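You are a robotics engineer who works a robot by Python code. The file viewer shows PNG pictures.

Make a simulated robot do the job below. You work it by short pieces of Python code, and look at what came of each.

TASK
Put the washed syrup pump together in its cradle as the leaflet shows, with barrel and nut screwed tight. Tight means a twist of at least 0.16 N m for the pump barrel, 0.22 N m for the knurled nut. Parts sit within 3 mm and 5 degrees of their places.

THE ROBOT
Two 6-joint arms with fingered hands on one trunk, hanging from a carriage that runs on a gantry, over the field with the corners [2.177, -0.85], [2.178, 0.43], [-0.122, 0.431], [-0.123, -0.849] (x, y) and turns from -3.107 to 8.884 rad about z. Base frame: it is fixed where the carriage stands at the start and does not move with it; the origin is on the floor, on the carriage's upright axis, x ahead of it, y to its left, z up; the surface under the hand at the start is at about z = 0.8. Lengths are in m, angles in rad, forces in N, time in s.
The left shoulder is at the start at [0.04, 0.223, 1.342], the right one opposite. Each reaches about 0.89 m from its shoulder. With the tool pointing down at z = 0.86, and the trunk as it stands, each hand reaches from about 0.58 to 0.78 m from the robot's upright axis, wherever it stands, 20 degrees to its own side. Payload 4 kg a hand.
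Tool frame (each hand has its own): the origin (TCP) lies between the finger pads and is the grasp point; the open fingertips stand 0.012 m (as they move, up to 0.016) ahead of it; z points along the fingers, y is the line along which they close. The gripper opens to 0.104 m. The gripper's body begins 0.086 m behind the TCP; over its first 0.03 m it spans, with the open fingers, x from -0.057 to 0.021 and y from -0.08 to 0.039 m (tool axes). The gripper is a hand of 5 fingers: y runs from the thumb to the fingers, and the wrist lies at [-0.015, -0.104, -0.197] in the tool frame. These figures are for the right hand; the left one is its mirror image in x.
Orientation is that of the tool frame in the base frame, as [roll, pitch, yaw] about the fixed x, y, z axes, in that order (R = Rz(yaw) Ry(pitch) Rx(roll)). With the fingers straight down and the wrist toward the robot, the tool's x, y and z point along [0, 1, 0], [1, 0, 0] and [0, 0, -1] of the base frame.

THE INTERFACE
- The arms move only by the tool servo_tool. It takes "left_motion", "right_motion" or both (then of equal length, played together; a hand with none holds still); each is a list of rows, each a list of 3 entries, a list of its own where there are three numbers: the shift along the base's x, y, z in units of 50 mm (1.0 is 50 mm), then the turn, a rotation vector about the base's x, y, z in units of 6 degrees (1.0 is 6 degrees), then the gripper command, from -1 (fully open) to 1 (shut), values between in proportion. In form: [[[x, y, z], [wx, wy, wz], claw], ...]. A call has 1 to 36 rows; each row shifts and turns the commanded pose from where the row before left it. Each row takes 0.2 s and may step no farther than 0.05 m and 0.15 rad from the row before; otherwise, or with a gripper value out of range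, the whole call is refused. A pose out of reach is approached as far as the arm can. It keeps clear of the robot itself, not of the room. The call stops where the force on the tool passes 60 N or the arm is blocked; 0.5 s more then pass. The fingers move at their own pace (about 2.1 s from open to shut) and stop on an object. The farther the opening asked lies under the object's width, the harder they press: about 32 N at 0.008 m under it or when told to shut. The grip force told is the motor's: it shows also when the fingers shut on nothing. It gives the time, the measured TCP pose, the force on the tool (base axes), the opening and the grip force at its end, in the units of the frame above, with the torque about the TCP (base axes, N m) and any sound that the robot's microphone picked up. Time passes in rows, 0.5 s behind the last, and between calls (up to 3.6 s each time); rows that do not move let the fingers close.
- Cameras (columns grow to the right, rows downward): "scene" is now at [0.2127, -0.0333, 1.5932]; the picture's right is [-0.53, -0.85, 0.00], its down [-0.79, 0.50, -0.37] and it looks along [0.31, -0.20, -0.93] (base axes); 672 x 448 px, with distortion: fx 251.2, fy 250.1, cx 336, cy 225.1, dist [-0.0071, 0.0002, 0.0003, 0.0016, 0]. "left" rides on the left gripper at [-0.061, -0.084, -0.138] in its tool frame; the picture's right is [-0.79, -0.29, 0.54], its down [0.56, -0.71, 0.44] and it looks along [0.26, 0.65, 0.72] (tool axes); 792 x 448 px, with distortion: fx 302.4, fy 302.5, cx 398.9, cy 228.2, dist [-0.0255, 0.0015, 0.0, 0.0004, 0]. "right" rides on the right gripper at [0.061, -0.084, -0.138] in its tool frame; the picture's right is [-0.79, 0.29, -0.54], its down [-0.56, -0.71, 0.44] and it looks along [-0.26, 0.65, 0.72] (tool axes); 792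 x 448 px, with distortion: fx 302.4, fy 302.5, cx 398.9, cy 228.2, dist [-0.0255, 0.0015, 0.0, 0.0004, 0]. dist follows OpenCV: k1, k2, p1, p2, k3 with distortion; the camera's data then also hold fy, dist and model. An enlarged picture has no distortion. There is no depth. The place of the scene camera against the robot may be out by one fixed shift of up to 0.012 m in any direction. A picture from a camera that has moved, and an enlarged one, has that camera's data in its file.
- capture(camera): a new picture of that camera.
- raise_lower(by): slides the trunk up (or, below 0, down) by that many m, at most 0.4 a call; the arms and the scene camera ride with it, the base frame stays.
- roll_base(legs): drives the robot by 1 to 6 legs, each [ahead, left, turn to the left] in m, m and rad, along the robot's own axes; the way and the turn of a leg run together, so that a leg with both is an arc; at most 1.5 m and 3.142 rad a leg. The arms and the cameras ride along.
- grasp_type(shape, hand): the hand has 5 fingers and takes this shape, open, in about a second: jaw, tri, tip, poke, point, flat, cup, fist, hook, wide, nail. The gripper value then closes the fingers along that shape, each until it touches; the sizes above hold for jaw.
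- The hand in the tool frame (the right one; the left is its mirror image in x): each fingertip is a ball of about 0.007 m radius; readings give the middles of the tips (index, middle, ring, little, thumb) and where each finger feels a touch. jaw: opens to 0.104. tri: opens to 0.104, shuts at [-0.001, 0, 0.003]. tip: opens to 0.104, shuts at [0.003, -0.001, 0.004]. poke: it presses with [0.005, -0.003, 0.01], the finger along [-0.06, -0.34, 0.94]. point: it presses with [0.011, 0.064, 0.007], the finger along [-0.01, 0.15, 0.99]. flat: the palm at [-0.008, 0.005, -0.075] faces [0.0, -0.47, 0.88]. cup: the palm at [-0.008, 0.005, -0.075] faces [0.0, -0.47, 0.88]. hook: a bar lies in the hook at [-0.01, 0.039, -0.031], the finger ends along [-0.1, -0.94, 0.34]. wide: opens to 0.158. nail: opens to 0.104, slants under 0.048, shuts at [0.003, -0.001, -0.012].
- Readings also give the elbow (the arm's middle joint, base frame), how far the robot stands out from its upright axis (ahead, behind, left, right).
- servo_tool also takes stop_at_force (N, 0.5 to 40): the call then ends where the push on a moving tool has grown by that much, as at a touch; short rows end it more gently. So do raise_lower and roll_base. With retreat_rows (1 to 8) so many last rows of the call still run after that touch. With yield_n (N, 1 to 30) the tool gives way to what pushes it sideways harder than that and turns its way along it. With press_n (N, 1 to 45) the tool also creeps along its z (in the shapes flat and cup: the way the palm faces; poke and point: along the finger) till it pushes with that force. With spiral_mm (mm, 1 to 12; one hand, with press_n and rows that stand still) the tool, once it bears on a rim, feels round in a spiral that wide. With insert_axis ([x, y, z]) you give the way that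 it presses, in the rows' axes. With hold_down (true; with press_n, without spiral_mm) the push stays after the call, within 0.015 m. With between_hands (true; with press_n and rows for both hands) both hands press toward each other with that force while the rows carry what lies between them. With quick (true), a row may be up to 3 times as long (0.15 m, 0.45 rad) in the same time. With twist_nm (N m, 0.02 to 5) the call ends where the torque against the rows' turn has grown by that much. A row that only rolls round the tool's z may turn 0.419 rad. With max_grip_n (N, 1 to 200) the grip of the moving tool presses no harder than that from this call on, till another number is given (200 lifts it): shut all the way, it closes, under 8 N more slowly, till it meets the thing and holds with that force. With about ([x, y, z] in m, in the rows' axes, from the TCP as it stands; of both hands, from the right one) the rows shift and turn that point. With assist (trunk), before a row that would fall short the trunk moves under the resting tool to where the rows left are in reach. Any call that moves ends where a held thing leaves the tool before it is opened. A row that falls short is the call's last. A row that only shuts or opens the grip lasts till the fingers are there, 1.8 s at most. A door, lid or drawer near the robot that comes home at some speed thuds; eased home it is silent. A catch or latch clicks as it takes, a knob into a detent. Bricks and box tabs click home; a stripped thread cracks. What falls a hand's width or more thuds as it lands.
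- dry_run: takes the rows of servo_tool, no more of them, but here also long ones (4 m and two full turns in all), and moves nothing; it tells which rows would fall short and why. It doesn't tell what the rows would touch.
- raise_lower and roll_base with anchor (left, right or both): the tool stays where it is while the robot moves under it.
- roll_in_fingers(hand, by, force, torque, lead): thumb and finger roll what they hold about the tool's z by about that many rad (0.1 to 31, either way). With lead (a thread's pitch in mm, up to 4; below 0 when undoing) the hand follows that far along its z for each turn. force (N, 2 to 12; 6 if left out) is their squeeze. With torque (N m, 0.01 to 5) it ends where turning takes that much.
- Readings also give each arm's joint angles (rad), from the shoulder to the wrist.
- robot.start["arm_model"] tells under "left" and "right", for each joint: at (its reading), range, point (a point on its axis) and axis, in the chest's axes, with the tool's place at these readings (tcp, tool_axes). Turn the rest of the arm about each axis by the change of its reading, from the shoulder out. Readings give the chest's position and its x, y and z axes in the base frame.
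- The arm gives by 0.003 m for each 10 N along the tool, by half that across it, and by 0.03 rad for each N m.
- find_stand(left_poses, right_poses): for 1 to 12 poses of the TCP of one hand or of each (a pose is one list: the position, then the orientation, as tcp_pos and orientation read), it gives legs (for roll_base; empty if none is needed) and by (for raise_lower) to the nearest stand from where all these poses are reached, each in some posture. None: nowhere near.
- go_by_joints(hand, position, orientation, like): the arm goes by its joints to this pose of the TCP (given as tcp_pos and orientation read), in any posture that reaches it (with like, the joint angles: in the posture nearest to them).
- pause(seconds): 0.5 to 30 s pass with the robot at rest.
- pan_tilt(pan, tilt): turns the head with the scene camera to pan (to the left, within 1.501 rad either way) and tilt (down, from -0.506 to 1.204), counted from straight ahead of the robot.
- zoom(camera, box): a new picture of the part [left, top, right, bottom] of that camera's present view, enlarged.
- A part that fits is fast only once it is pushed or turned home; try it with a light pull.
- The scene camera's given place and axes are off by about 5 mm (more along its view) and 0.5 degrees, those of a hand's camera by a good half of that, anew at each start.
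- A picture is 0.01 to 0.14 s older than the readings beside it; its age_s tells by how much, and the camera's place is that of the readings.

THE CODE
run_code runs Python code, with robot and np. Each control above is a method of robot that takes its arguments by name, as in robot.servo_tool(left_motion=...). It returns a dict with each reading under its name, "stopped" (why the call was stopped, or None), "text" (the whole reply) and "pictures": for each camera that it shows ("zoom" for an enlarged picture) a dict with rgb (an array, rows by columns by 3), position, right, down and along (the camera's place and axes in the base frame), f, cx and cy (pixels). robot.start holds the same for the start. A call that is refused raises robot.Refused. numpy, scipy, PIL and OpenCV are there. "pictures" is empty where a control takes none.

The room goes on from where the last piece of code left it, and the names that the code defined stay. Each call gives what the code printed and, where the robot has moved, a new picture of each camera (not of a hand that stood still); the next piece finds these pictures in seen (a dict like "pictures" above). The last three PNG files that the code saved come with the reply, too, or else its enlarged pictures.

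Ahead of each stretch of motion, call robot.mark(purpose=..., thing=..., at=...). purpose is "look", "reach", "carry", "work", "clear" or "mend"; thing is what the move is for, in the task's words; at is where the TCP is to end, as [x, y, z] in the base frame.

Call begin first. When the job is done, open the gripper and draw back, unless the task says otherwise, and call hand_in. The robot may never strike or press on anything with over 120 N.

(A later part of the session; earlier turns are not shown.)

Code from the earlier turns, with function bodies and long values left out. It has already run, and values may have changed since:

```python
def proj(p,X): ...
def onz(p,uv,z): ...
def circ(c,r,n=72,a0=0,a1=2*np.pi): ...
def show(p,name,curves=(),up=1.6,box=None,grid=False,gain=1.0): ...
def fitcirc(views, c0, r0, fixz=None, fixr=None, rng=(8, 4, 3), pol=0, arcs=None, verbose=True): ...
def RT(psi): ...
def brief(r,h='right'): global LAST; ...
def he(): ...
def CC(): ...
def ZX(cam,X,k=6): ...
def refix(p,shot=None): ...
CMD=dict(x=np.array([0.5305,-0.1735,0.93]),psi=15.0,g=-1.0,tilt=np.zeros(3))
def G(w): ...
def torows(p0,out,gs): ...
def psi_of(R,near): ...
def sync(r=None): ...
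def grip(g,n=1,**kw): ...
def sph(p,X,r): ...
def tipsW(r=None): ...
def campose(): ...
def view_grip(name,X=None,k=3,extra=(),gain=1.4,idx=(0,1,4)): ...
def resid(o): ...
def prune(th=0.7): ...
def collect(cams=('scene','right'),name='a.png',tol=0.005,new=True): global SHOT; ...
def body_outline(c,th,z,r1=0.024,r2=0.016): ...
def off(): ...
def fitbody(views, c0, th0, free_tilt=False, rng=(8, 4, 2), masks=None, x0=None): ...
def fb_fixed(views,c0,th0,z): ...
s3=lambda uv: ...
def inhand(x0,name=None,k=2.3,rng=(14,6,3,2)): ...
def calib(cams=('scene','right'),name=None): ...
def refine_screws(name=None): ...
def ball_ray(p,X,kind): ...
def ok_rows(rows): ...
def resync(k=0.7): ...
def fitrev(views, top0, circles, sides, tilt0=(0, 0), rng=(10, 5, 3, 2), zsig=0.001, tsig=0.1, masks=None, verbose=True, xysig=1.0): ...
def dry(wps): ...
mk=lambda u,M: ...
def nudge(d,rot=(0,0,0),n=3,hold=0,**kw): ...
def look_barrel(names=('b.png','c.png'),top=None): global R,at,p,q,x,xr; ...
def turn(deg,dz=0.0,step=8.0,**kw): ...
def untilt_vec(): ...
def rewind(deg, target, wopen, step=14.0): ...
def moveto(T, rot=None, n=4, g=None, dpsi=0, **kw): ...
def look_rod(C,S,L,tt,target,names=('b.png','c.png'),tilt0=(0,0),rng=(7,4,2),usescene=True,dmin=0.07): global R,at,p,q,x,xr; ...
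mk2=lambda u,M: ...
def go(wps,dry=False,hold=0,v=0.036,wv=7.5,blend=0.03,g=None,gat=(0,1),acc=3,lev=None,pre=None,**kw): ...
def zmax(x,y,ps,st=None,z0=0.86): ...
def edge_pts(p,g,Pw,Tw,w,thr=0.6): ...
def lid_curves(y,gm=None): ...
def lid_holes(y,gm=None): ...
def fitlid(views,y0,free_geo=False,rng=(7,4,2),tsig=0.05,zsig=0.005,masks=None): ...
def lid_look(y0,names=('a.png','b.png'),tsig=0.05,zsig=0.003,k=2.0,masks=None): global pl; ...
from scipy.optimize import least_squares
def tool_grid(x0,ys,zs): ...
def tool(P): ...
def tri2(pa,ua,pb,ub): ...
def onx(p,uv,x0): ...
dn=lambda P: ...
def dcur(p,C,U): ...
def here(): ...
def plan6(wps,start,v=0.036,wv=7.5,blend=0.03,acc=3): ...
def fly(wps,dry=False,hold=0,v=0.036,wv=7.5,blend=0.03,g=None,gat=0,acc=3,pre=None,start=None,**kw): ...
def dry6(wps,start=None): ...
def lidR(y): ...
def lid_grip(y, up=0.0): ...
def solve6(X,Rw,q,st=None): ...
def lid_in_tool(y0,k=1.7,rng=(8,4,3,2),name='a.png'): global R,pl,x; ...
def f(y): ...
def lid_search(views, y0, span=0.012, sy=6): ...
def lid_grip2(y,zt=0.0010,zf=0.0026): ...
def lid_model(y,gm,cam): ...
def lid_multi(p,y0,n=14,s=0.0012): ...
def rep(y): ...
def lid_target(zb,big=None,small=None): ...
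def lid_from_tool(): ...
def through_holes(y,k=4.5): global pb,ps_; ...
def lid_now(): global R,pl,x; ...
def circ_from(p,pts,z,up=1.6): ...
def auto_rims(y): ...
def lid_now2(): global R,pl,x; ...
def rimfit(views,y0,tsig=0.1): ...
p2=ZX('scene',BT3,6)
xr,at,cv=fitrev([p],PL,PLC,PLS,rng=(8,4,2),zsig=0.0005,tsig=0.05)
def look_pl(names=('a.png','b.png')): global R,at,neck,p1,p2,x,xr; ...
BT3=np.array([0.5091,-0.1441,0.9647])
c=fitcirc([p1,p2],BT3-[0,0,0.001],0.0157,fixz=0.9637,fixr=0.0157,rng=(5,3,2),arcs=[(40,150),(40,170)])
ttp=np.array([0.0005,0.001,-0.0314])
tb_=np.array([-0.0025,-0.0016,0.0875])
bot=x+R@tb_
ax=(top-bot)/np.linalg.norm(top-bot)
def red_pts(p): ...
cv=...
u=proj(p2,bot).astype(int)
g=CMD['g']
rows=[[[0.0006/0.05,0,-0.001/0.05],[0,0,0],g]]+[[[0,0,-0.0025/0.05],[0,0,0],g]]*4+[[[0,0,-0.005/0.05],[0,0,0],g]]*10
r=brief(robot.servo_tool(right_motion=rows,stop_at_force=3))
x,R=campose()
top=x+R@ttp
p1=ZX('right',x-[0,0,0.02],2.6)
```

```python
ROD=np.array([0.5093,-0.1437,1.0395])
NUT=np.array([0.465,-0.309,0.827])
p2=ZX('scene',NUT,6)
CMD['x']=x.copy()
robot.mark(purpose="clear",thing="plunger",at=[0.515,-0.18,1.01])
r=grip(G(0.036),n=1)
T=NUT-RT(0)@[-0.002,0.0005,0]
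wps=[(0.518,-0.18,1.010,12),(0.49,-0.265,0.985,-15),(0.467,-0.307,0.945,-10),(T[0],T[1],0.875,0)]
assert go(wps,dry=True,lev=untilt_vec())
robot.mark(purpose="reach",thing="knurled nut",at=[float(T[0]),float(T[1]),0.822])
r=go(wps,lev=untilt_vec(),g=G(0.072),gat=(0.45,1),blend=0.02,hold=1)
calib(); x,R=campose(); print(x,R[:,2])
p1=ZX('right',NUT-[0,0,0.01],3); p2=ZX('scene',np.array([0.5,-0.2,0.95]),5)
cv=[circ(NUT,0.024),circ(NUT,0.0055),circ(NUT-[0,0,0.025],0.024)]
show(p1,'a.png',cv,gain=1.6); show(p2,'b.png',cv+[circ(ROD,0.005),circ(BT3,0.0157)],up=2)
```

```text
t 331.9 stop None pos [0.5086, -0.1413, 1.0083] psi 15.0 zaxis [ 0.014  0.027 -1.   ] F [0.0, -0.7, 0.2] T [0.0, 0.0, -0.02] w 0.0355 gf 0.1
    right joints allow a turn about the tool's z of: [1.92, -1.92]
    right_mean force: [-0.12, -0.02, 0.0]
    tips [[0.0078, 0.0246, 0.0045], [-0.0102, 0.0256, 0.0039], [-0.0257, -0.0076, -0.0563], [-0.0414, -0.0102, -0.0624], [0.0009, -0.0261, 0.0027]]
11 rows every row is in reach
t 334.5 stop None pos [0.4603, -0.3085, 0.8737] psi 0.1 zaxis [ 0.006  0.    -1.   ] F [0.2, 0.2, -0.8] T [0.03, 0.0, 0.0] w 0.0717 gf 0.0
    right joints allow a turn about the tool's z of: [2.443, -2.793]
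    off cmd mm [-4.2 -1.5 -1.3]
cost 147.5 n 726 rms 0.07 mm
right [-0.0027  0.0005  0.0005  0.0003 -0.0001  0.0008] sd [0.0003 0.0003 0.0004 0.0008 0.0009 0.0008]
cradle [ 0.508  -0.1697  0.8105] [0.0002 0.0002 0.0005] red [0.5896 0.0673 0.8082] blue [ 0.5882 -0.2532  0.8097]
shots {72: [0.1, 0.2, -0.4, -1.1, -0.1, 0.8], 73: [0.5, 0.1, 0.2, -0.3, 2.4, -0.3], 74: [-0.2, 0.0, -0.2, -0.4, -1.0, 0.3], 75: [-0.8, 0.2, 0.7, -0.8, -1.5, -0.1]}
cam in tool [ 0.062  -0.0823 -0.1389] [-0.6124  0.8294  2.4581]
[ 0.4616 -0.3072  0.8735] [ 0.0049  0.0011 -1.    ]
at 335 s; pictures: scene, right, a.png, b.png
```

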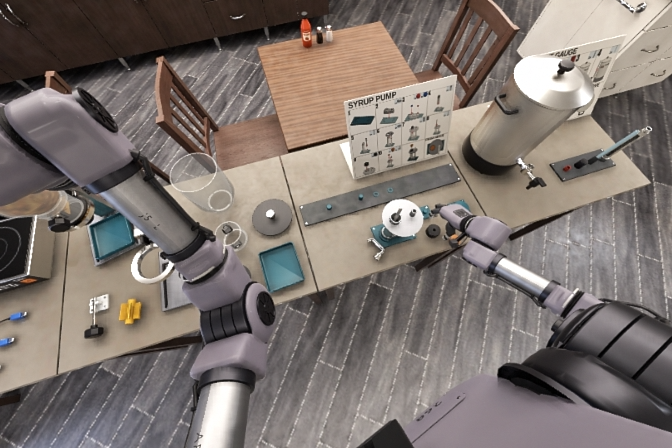

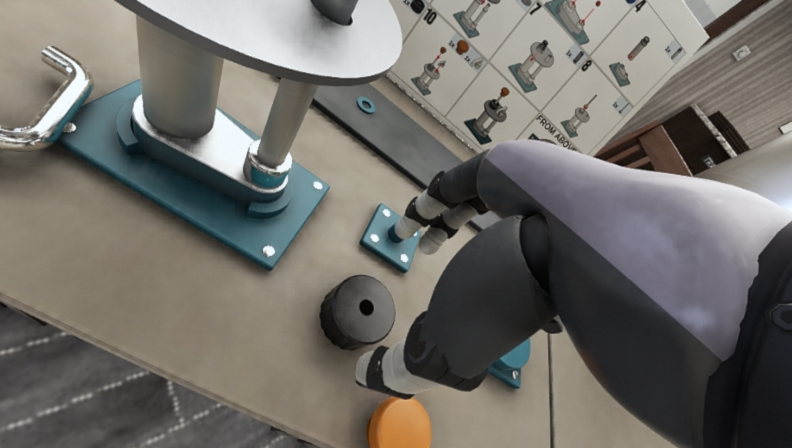

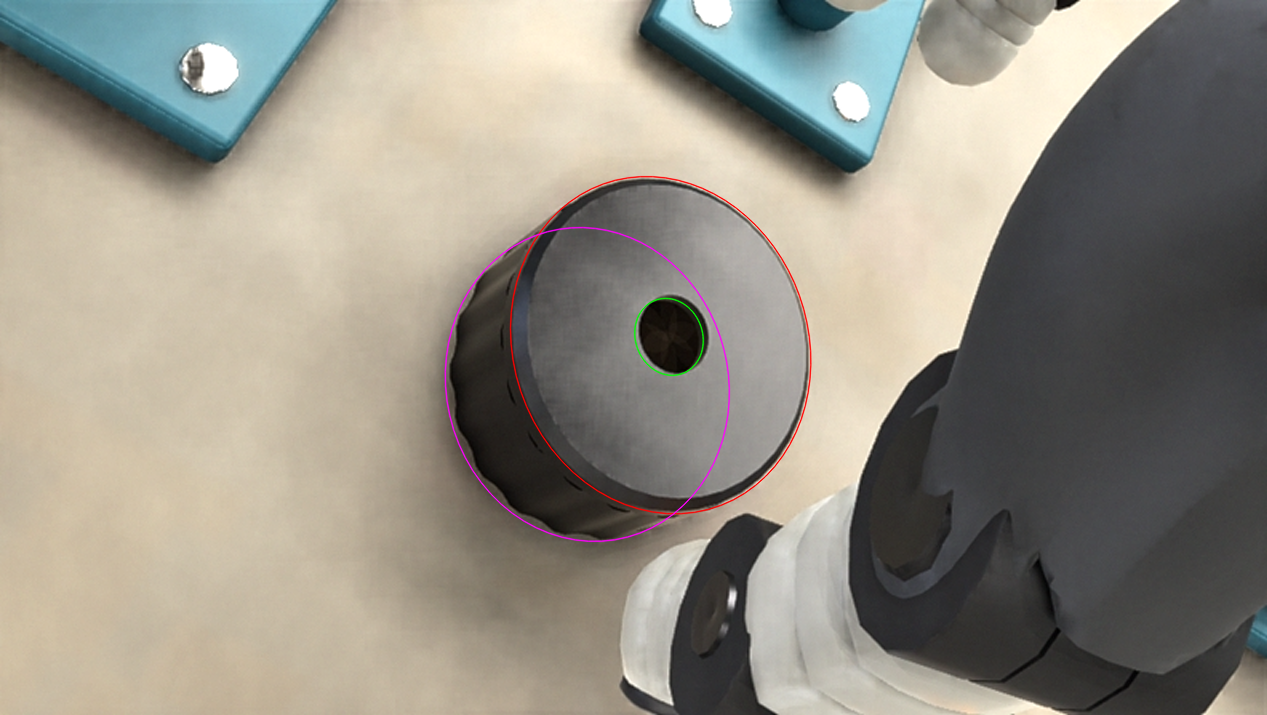

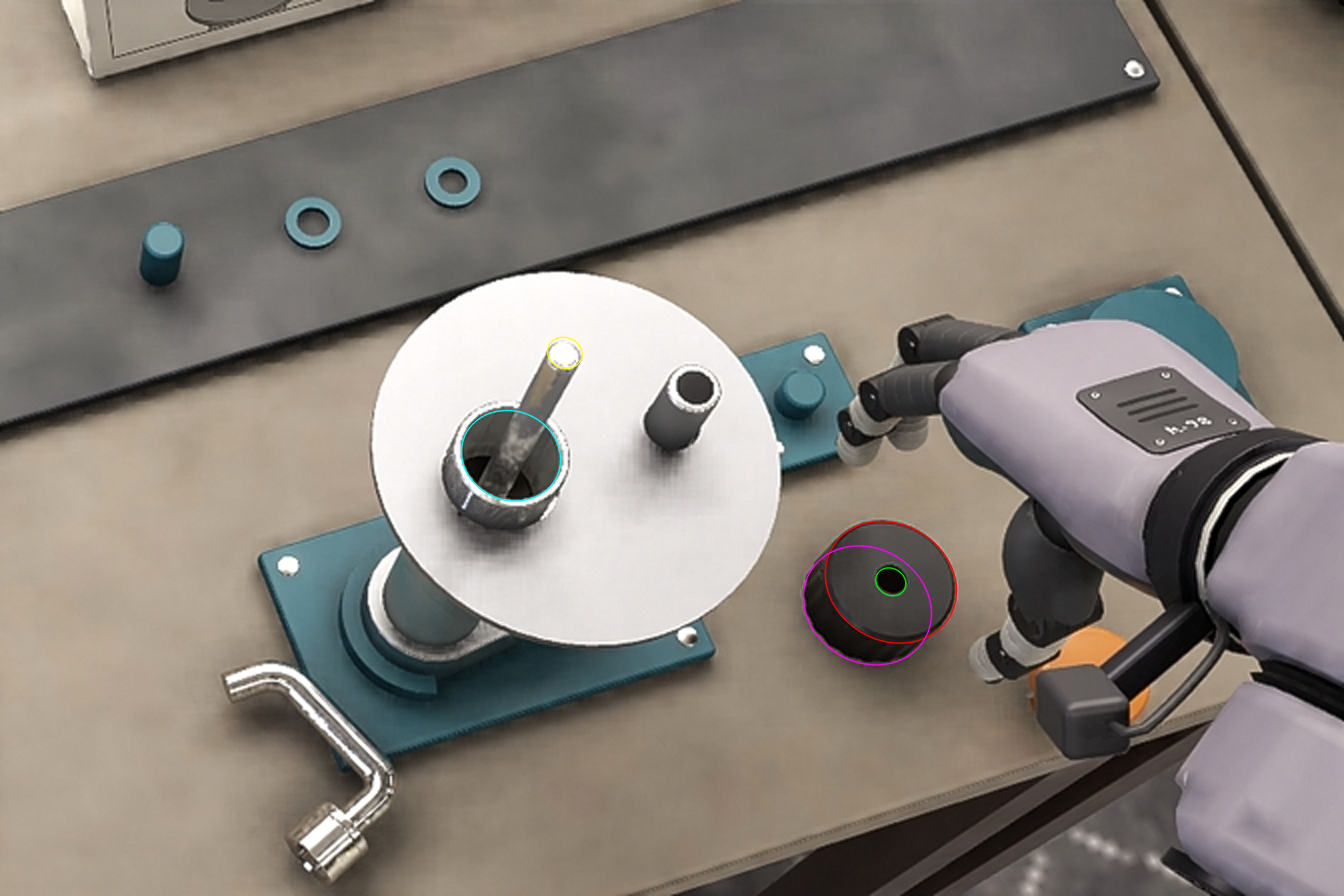

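```python
p2=ZX('scene',NUT,6)
NC=[(0,0.0224,'all'),(0,0.0057,'all')]
xn,atn,cv=fitrev([p1,p2],NUT+[0,0,0.0008],NC,[],rng=(5,3,2),zsig=0.003,tsig=0.002); c=fitcirc([p1,p2],xn[:3],0.0224,rng=(3,2)); c2=fitcirc([p1,p2],xn[:3],0.0057,rng=(3,2))
show(p1,'b.png',cv,gain=1.6)
NUT=xn[:3].copy()
T=NUT-RT(0)@[-0.002,0.0005,0]; T[2]=NUT[2]-0.0062; print(T)
r=moveto(T,n=6,g=G(0.064),stop_at_force=5)
calib(); x,R=campose(); print('nut in tool',R.T@(NUT-x),R[:,2])
p=view_grip('a.png',x,2.6,extra=[circ(NUT,0.0224),circ(NUT,0.0057)])
```

```text
rev top [ 0.4656 -0.3094  0.8274] tilt deg [-0.01 -0.01] med 0.44 214
circle [ 0.467  -0.3104  0.8251  0.0229] medres px 0.45 n 148
circle [ 0.4659 -0.3097  0.8266  0.0056] medres px 0.25 n 180
[ 0.4651 -0.3074  0.8212]
t 337.1 stop None pos [0.4673, -0.3091, 0.8229] psi 0.0 zaxis [ 0.006  0.001 -1.   ] F [0.6, 0.0, 0.3] T [0.02, -0.03, 0.0] w 0.0645 gf 0.1
    right joints allow a turn about the tool's z of: [2.967, -2.967]
cost 148.5 n 734 rms 0.07 mm
right [-0.0027  0.0005  0.0005  0.0002 -0.0001  0.0008] sd [0.0003 0.0003 0.0004 0.0008 0.0009 0.0008]
cradle [ 0.508  -0.1697  0.8105] [0.0002 0.0002 0.0005] red [0.5896 0.0673 0.8082] blue [ 0.5882 -0.2533  0.8097]
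shots {73: [0.5, 0.1, 0.2, -0.3, 2.4, -0.3], 74: [-0.2, 0.0, -0.2, -0.4, -1.0, 0.3], 75: [-0.8, 0.2, 0.6, -0.8, -1.5, -0.1], 76: [0.1, -0.6, 0.2, 0.7, -0.1, -0.1]}
cam in tool [ 0.0608 -0.0844 -0.1372] [-0.6108  0.8285  2.4576]
nut in tool [-0.0004 -0.0015 -0.0051] [ 0.0059  0.002  -1.    ]
at 337 s; pictures: scene, right, b.png, a.png
```

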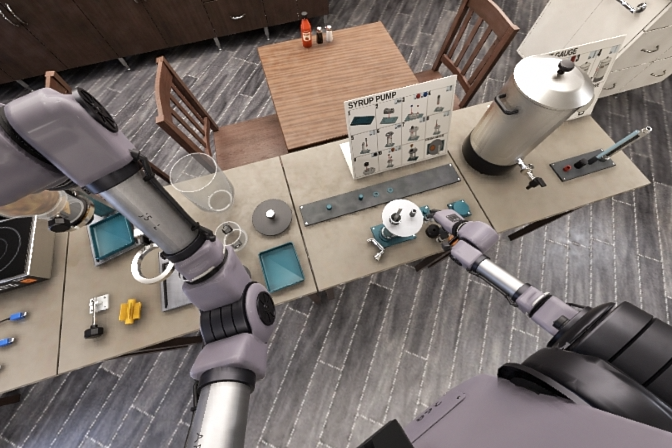

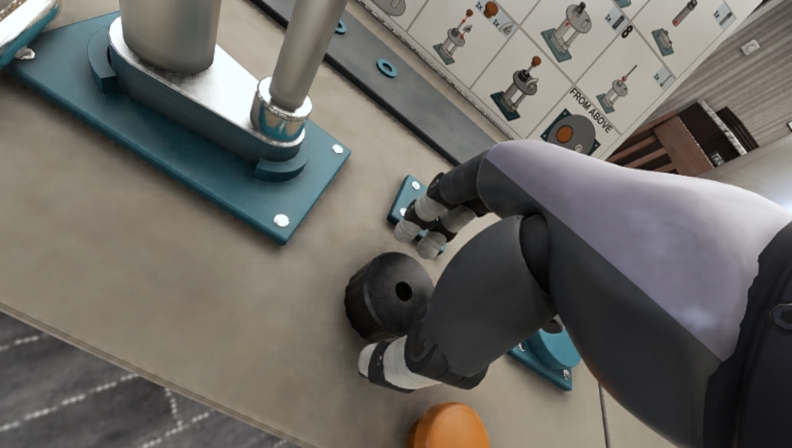

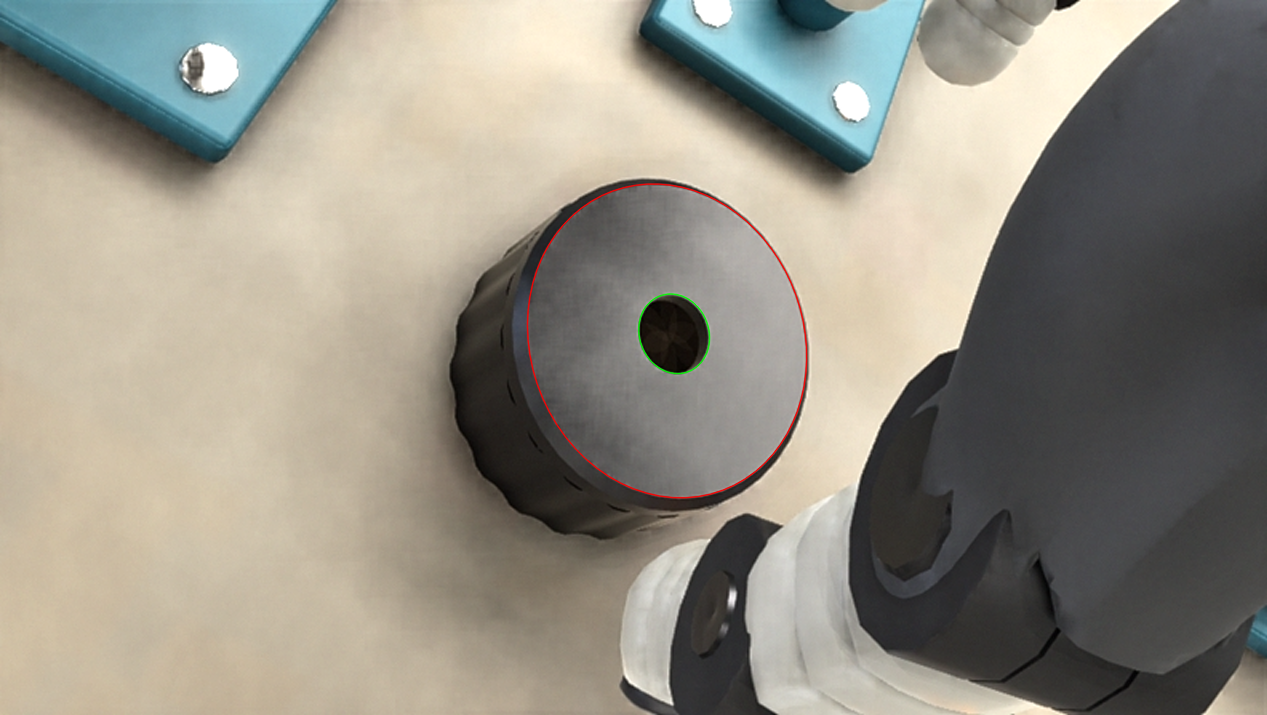

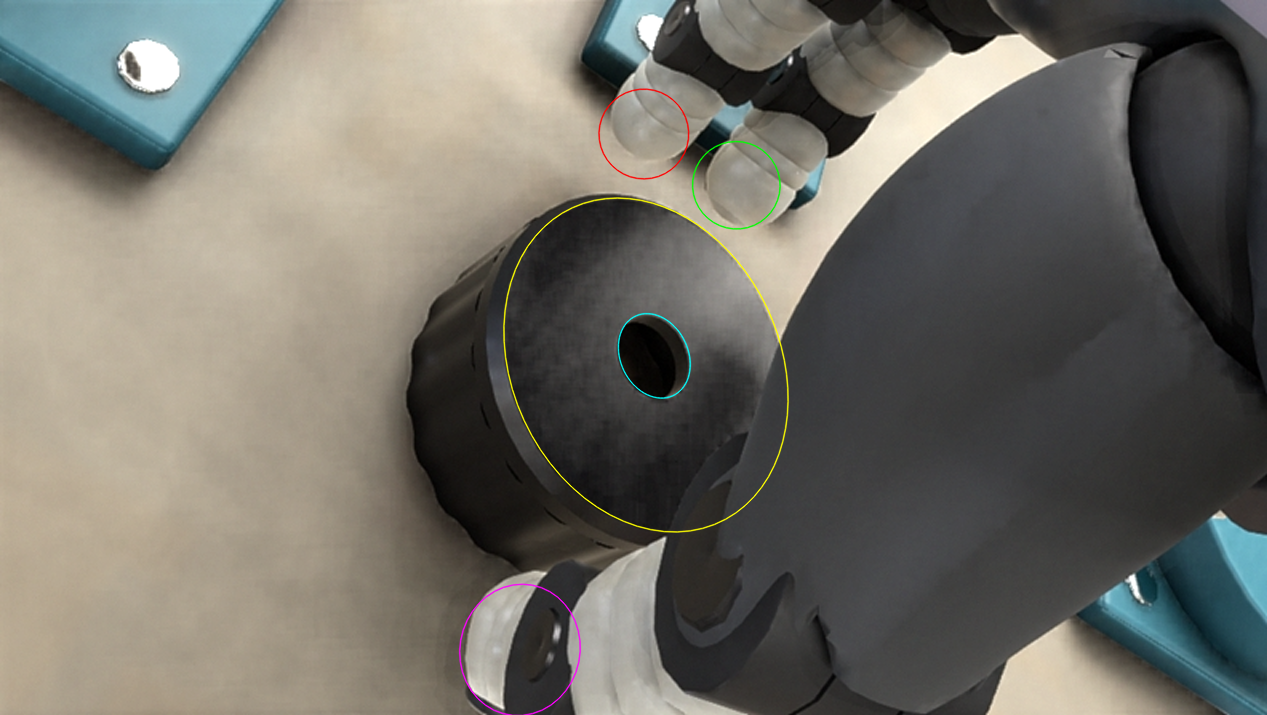

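```python
d=R@[0.0012,-0.0016,0.0017]
g=G(0.03)
rows=[[(d/0.05).round(5).tolist(),[0,0,0],G(0.058)],[[0,0,0],[0,0,0],G(0.053)],[[0,0,0],[0,0,0],g],[[0,0,0],[0,0,0],g]]
r=brief(robot.servo_tool(right_motion=rows,max_grip_n=9)); CMD['g']=g; sync(r); print(r['right_fingertips'])
NC=[(0,0.0224,'all'),(0,0.0057,'all'),(0.0012,0.0237,'near')]
def look_nut(tt,name='a.png',k=3,tilt0=None,extra=()):
    global x,R,xn,p1
    calib(); x,R=campose(); c0=x+R@tt; p1=ZX('right',c0,k)
    t0=np.cross([0,0,1.],-R[:,2])[:2] if tilt0 is None else tilt0
    xn,atn,cv=fitrev([p1],c0,NC[:2],[],tilt0=t0,rng=(7,4,2),zsig=0.003,tsig=0.05)
    print('nut in tool',(R.T@(xn[:3]-x)).round(4),'hand tilt',np.degrees(np.cross([0,0,1.],-R[:,2]))[:2].round(2)); show(p1,name,cv+list(extra),gain=1.5); return R.T@(xn[:3]-x)
tn=look_nut(np.array([-0.0015,0,-0.0068]))
```

```text
t 339.2 stop None pos [0.466, -0.3071, 0.8216] psi 0.0 zaxis [ 0.006  0.    -1.   ] F [-0.2, -0.5, -0.4] T [0.02, -0.01, -0.01] w 0.0408 gf 8.9
    right joints allow a turn about the tool's z of: [2.967, -2.967]
    right_mean force: [-0.03, -0.01, -0.11]
    right_touch: [[0.0064, 0.0235, 0.0044], [-0.0087, 0.0237, 0.0038], -, -, [-0.0006, -0.0224, 0.0034]]
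[[0.0083, 0.0272, 0.0039], [-0.0103, 0.0273, 0.0044], [-0.0258, -0.0072, -0.0578], [-0.0414, -0.0097, -0.0637], [0.0003, -0.027, 0.003]]
cost 149.7 n 742 rms 0.07 mm
right [-0.0027  0.0005  0.0005  0.0002 -0.0001  0.0009] sd [0.0003 0.0003 0.0004 0.0008 0.0009 0.0008]
cradle [ 0.508  -0.1697  0.8105] [0.0002 0.0002 0.0005] red [0.5896 0.0673 0.8082] blue [ 0.5882 -0.2533  0.8097]
shots {74: [-0.2, 0.0, -0.2, -0.4, -1.0, 0.3], 75: [-0.8, 0.2, 0.6, -0.8, -1.6, -0.1], 76: [0.1, -0.6, 0.2, 0.7, -0.1, -0.1], 77: [0.0, 0.3, 0.5, -0.7, 0.2, 0.3]}
cam in tool [ 0.0611 -0.0846 -0.138 ] [-0.6105  0.8265  2.456 ]
rev top [ 0.464  -0.3074  0.8299] tilt deg [-1.26 -1.45] med 0.48 59
nut in tool [-0.0001 -0.0008 -0.0089] hand tilt [-0.02 -0.21]
at 339 s; pictures: scene, right, a.png
```

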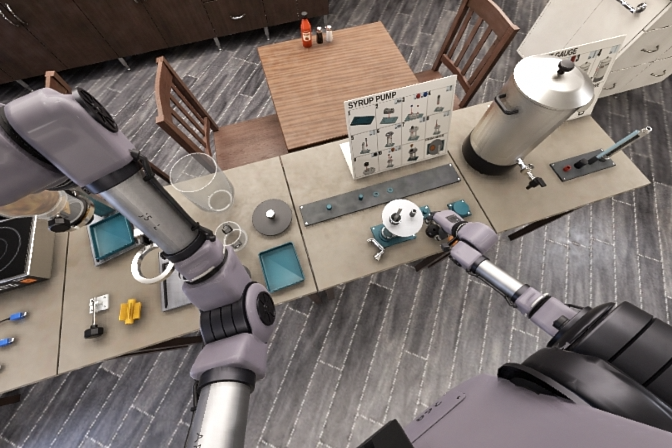

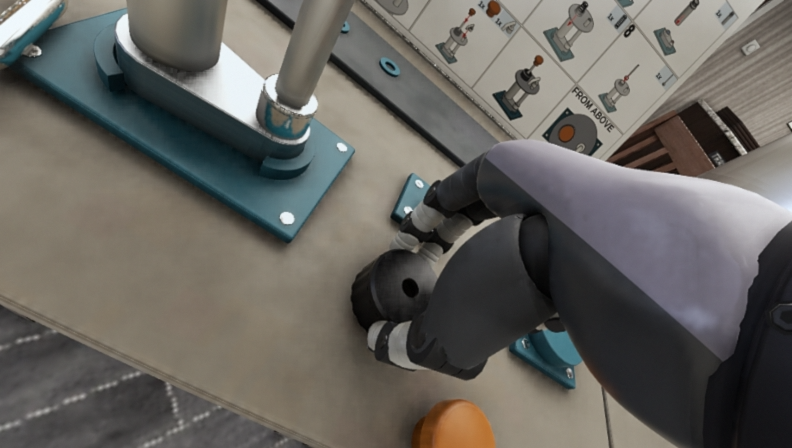

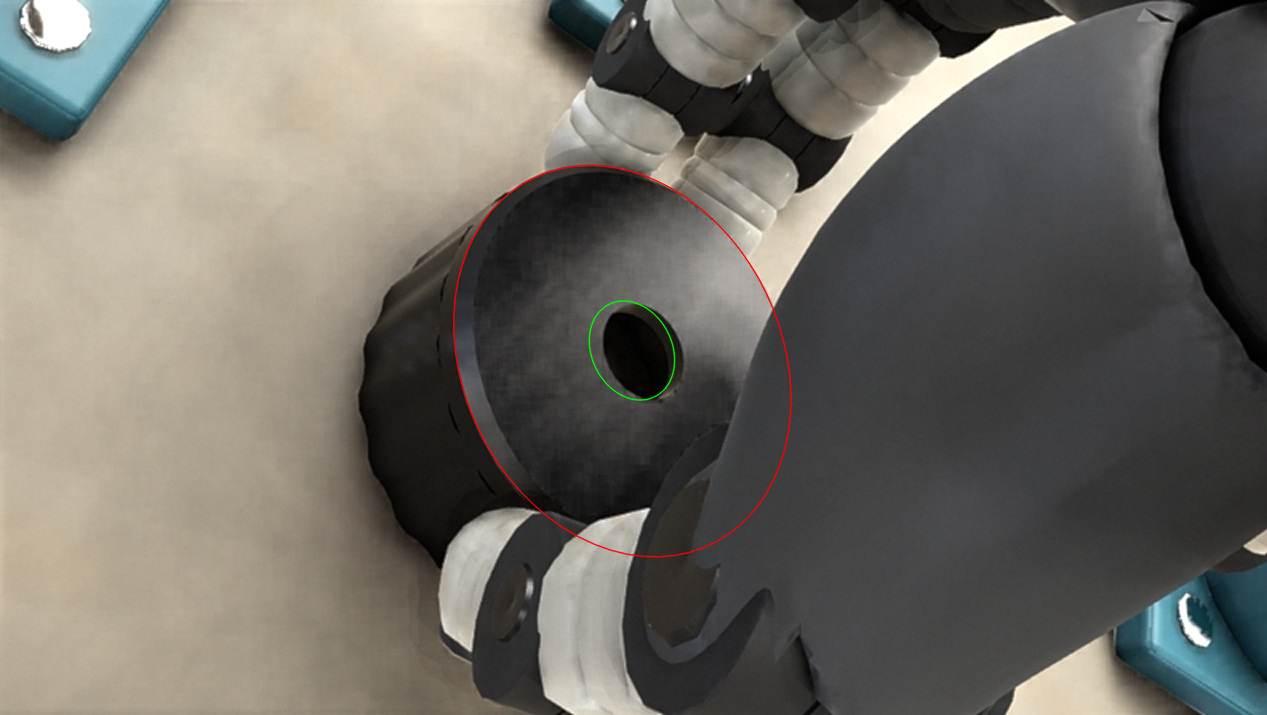

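```python
c=fitcirc([p1],onz(p1,np.array([642,352])/1.6,NUT[2]),0.0057,fixz=NUT[2],fixr=0.0057,rng=(3,2))
tn=R.T@(c[:3]-x); print(tn)
show(p1,'b.png',[circ(c[:3],0.0057),circ(c[:3],0.0224),circ(c[:3]-[0,0,0.0012],0.0237),circ(c[:3]-[0,0,0.0254],0.0237)],gain=1.5)
T=ROD+[0,0,0.0254+0.007]-RT(10)@tn; print(T)
CMD['x']=x.copy()
wps=[(x[0],x[1],0.955,-20),(0.487,-0.245,1.025,-28),(0.503,-0.19,1.066,-15),(T[0],T[1],T[2],10)]
assert go(wps,dry=True,v=0.03,acc=4)
robot.mark(purpose="carry",thing="knurled nut",at=[float(T[0]),float(T[1]),0.972])
r=go(wps,v=0.03,acc=4,blend=[0.03,0.03,0.015],hold=2)
calib(); x,R=campose(); print(x,R[:,2]); top=x+R@tn; print('hole - rod',top-ROD)
p1=ZX('right',top-[0,0,0.02],2.6); p2=ZX('scene',top-[0,0,0.03],6)
cv=[circ(top,0.0057),circ(top,0.0224),circ(top-[0,0,0.0254],0.0237),circ(ROD-[0,0,0.03],0.005),circ(ROD-[0,0,0.06],0.005),circ(BT3,0.0157)]
show(p1,'a.png',cv,gain=1.3); u=proj(p2,top-[0,0,0.04]).astype(int); show(p2,'c.png',cv,up=5,box=(u[0]-110,u[1]-90,u[0]+110,u[1]+90),gain=1.2)
```

```text
circle [ 0.4664 -0.3101  0.8274  0.0057] medres px 0.39 n 84
[-0.0028  0.0015 -0.0064]
[ 0.5073 -0.1412  1.0655]
17 rows every row is in reach
t 343.2 stop None pos [0.5083, -0.1413, 1.0645] psi 9.9 zaxis [ 0.001 -0.005 -1.   ] F [-0.6, -0.1, 0.0] T [-0.02, 0.03, 0.01] w 0.0391 gf 9.3
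    right joints allow a turn about the tool's z of: [1.571, -1.92]
    right_mean force: [-0.2, -0.07, -0.49]
    right_touch: [[0.0056, 0.0214, 0.0034], [-0.0086, 0.0233, 0.004], -, -, [-0.0004, -0.0231, 0.0024]]
    off cmd mm [ 1.  -0.1 -1. ]
cost 151.9 n 751 rms 0.07 mm
right [-0.0027  0.0005  0.0005  0.0001 -0.0002  0.0009] sd [0.0003 0.0003 0.0004 0.0008 0.0009 0.0008]
cradle [ 0.508  -0.1697  0.8105] [0.0002 0.0002 0.0005] red [0.5896 0.0673 0.8082] blue [ 0.5882 -0.2533  0.8097]
shots {75: [-0.8, 0.2, 0.6, -0.8, -1.6, -0.1], 76: [0.1, -0.6, 0.2, 0.7, -0.2, -0.1], 77: [0.0, 0.3, 0.5, -0.7, 0.2, 0.3], 78: [0.2, 0.9, -0.5, -0.4, -0.9, 0.7]}
cam in tool [ 0.062  -0.0829 -0.1381] [-0.614   0.8296  2.4578]
[ 0.5081 -0.1411  1.0646] [ 0.0021 -0.0045 -1.    ]
hole - rod [0.0007 0.0001 0.0315]
at 343 s; pictures: scene, right, b.png, a.png, c.png
```

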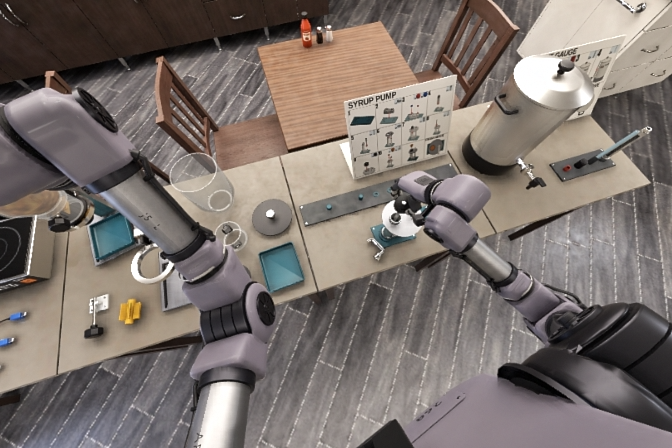

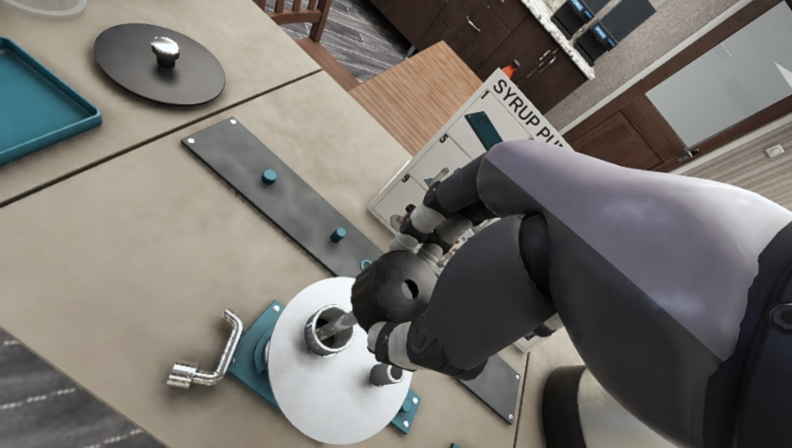

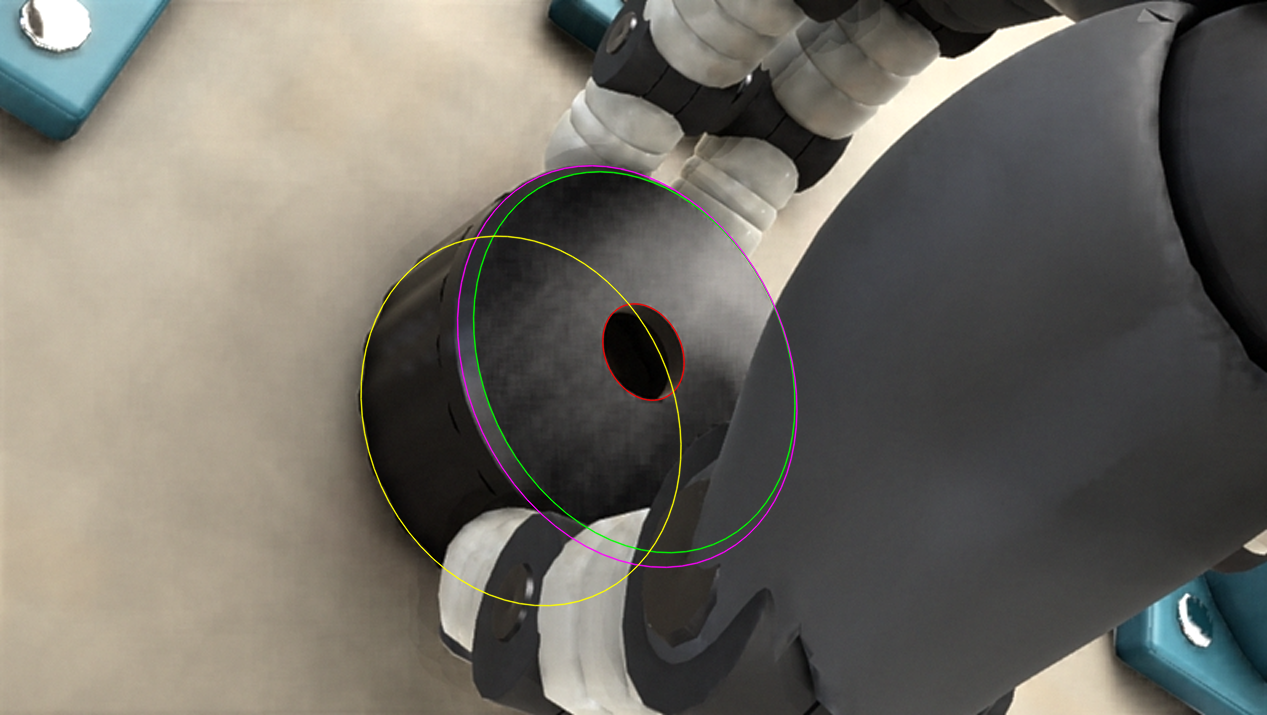

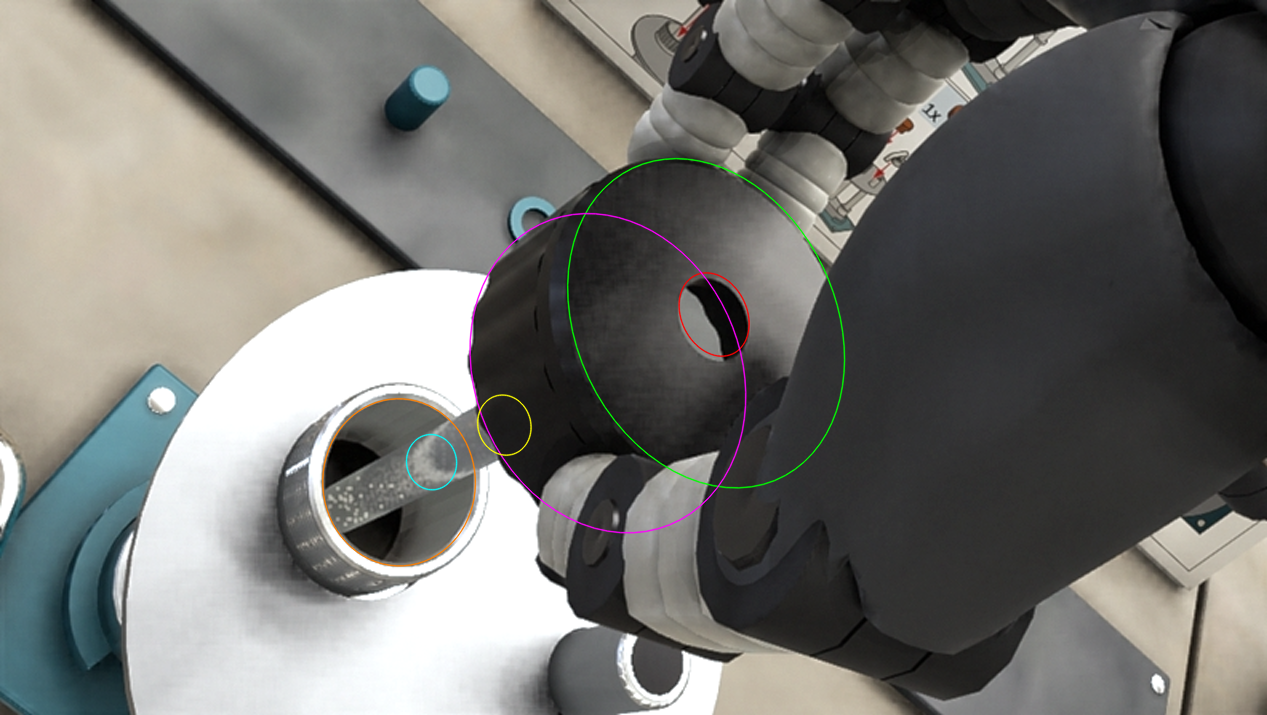

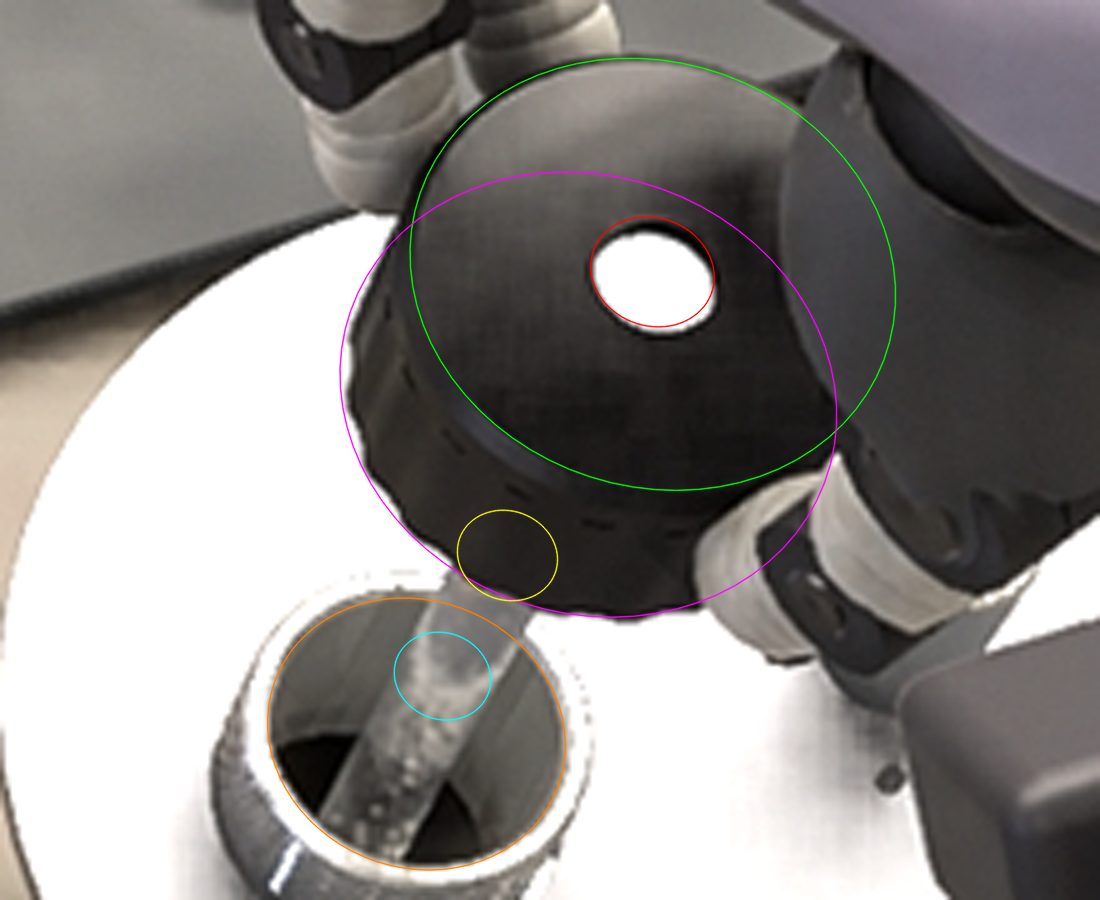

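```python
r=nudge([-0.0006,0,-0.0258],n=5,hold=1,stop_at_force=2.5)
def look_hole():
    global x,R,top,p1,p2
    calib(); x,R=campose(); top=x+R@tn; print('hole - rod',top-ROD)
    p1=ZX('right',top,6); p2=ZX('scene',top,6)
    cv=[circ(top,0.0057),circ(ROD,0.004),circ(top,0.0224)]
    show(p1,'a.png',cv,gain=2.0,up=3,box=(230,90,570,350)); u=proj(p2,top).astype(int); show(p2,'b.png',cv,up=12,box=(u[0]-40,u[1]-35,u[0]+40,u[1]+35),gain=1.5)
look_hole()
```

```text
t 344.7 stop None pos [0.5074, -0.1418, 1.0389] psi 9.7 zaxis [ 0.003 -0.006 -1.   ] F [0.3, 0.3, -0.2] T [0.0, 0.0, 0.0] w 0.0388 gf 8.7
    right joints allow a turn about the tool's z of: [1.571, -1.92]
    right_touch: [[0.0061, 0.0212, 0.0037], [-0.0087, 0.0228, 0.0044], -, -, [0.0005, -0.0229, 0.0029]]
cost 153.0 n 760 rms 0.07 mm
right [-0.0027  0.0005  0.0005  0.0001 -0.0002  0.001 ] sd [0.0003 0.0003 0.0004 0.0008 0.0008 0.0008]
cradle [ 0.508  -0.1697  0.8105] [0.0002 0.0002 0.0005] red [0.5896 0.0673 0.8082] blue [ 0.5882 -0.2533  0.8097]
shots {76: [0.1, -0.6, 0.2, 0.7, -0.2, -0.1], 77: [-0.0, 0.3, 0.5, -0.7, 0.2, 0.3], 78: [0.2, 0.9, -0.4, -0.4, -0.9, 0.7], 79: [0.4, -0.2, -0.1, 0.0, 1.4, 1.0]}
cam in tool [ 0.0615 -0.0839 -0.1376] [-0.6084  0.8285  2.4568]
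hole - rod [ 0.     -0.      0.0057]
at 345 s; pictures: scene, right, a.png, b.png
```

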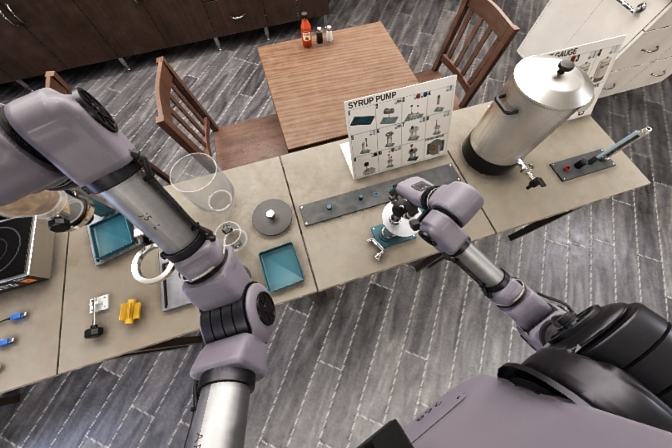

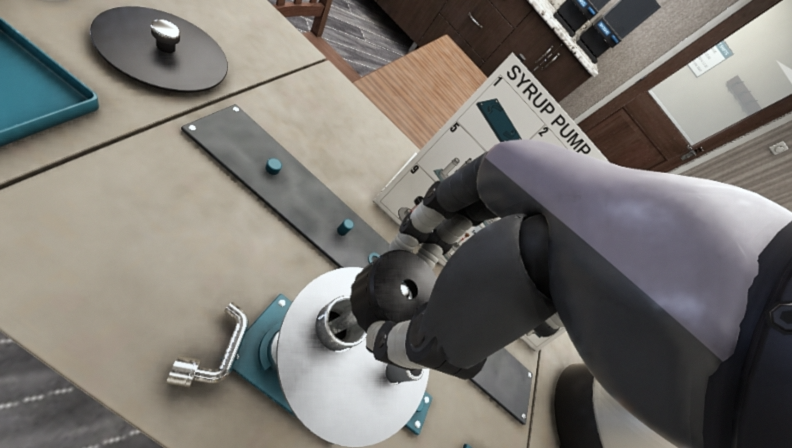

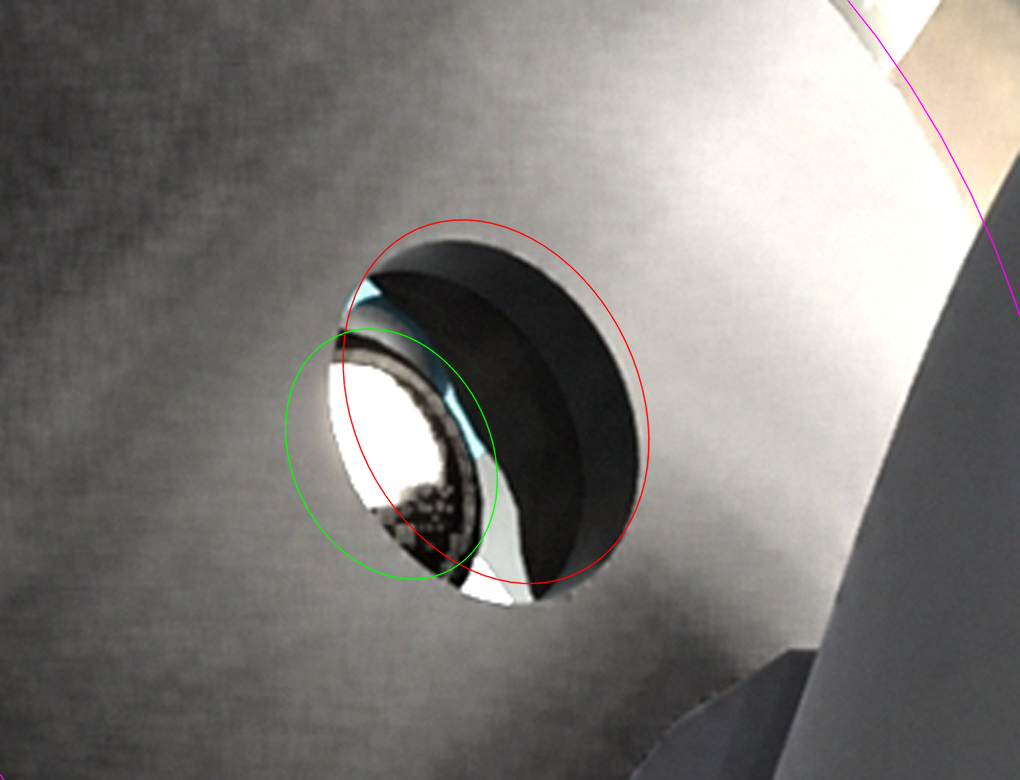

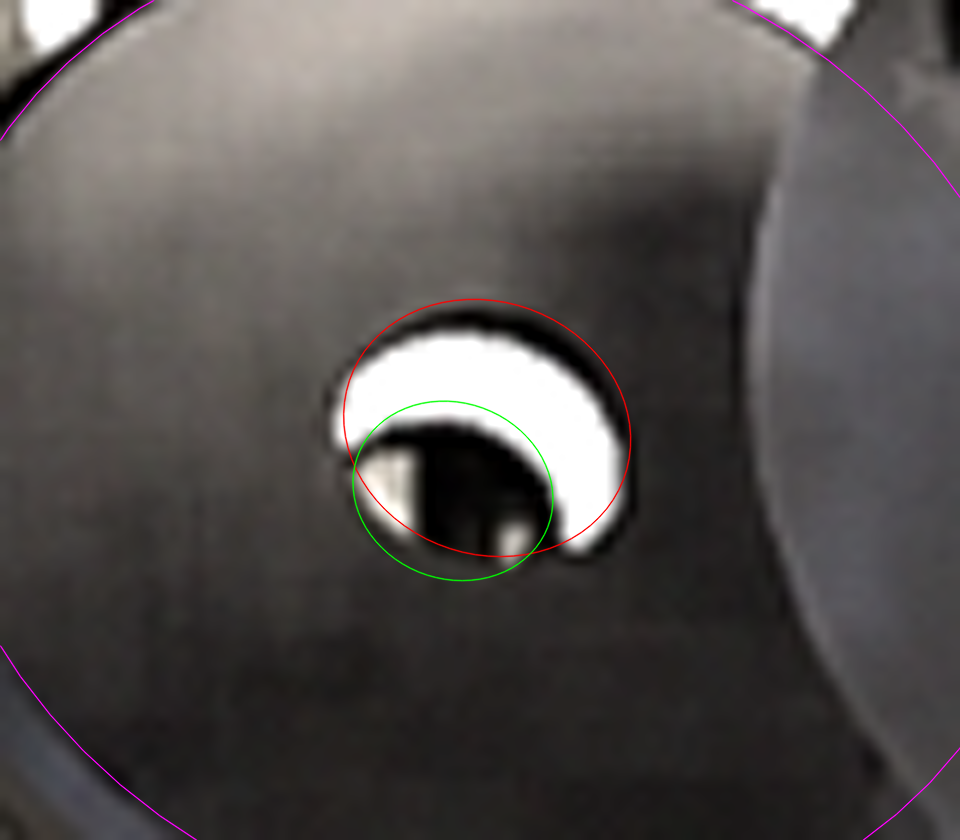

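```python
def cf(p,pts,z,r,up,off):
    e=np.array([onz(p,(np.array(u_,float)+0.5)/up-0.5+off,z) for u_ in pts]); s=least_squares(lambda y:np.hypot(e[:,0]-y[0],e[:,1]-y[1])-r,top[:2]); return s.x
u=proj(p2,top).astype(int); o1=np.array([230,90]); o2=np.array([u[0]-40,u[1]-35])
h1=cf(p1,[(328,385),(345,305),(400,252),(455,240),(530,268),(600,345),(638,450),(625,545),(570,595),(515,604),(440,578),(370,505)],top[2],0.0057,3,o1)
h2=cf(p2,[(332,425),(360,355),(460,310),(560,345),(625,440),(620,520),(575,558),(345,460)],top[2],0.0057,12,o2)
for dz in(0,-0.001,-0.002):
    r1=cf(p1,[(338,328),(380,340),(420,368),(455,410),(478,470),(480,530),(465,585)],ROD[2]-0.001+dz,0.005,3,o1)
    r2=cf(p2,[(352,450),(400,428),(450,421),(500,436),(540,470),(562,520)],ROD[2]-0.001+dz,0.005,12,o2)
    print(dz,'hand',((r1-h1)*1000).round(2),'scene',((r2-h2)*1000).round(2))
print(h1-top[:2],h2-top[:2])
```

```text
0 hand [-0.24  0.41] scene [-0.65  0.29]
-0.001 hand [0.5  0.02] scene [-0.27 -0.13]
-0.002 hand [ 1.24 -0.37] scene [ 0.11 -0.54]
[-0.0009 -0.    ] [-0.0006  0.0004]
at 345 s; pictures: none, as the robot has not moved
```

```python
tn=R.T@(np.array([h1[0]+0.0001,h1[1],top[2]])-x); print(tn)
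g=CMD['g']; dz=0.994-top[2]
rows=[[[0,0,-0.002/0.05],[0,0,0],g]]*5
n=14; w=np.ones(n); w[0]=w[-1]=0.5; w/=w.sum(); wz=np.linspace(1.5,0.5,n); wz/=wz.sum()
rows+=[[[0,0,round((dz+0.01)*a/0.05,5)],[0,0,round(105*b/6,5)],g] for a,b in zip(wz,w)]
ab=(R@tn).round(5).tolist()
print(robot.dry_run(right_motion=rows)['text'].split('\n')[0])
ok,t=ok_rows(rows); assert ok
r=brief(robot.servo_tool(right_motion=rows,about=ab,stop_at_force=3)); CMD['psi']=60; sync(r); print(r['right_joint angles'])
calib(); x,R=campose(); top=x+R@tn; print('nut top',top,'- neck',top-BT3,R[:,2])
p1=ZX('right',top-[0,0,0.01],2.6); p2=ZX('scene',top-[0,0,0.02],6)
cv=[circ(top,0.0057),circ(top,0.0224),circ(top-[0,0,0.0254],0.0237),circ([BT3[0],BT3[1],0.948],0.0185),circ(BT3,0.0185)]
show(p1,'a.png',cv,gain=1.3); u=proj(p2,top-[0,0,0.02]).astype(int); show(p2,'b.png',cv,up=5,box=(u[0]-110,u[1]-90,u[0]+110,u[1]+90),gain=1.2)
```

```text
[-0.0027  0.0007 -0.0064]
every row is in reach
t 349.0 stop None pos [0.5054, -0.1466, 0.9892] psi 115.1 zaxis [ 0.001 -0.001 -1.   ] F [0.6, 0.0, -0.2] T [0.02, 0.02, 0.0] w 0.0388 gf 8.7
    right joints allow a turn about the tool's z of: [3.665, -0.175]
    right_touch: [[0.0065, 0.0221, 0.0036], [-0.0088, 0.023, 0.0038], -, -, [-0.0005, -0.0232, 0.0032]]
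[0.075, 0.642, 0.0, 1.787, 1.325, -1.792, -1.456]
cost 154.6 n 766 rms 0.07 mm
right [-0.0026  0.0005  0.0005  0.0001 -0.0001  0.001 ] sd [0.0003 0.0003 0.0004 0.0008 0.0008 0.0008]
cradle [ 0.508  -0.1697  0.8105] [0.0002 0.0002 0.0005] red [0.5896 0.0673 0.8082] blue [ 0.5882 -0.2533  0.8097]
shots {77: [-0.0, 0.3, 0.5, -0.7, 0.1, 0.3], 78: [0.2, 0.9, -0.5, -0.4, -1.0, 0.7], 79: [0.4, -0.2, -0.1, 0.0, 1.3, 1.0], 80: [0.6, -0.0, 0.4, 0.4, 1.8, -0.5]}
cam in tool [ 0.0601 -0.0841 -0.1368] [-0.6146  0.8267  2.457 ]
nut top [ 0.5094 -0.144   0.9947] - neck [0.0003 0.0001 0.03  ] [ 0.0037  0.0007 -1.    ]
at 349 s; pictures: scene, right, a.png, b.png
```

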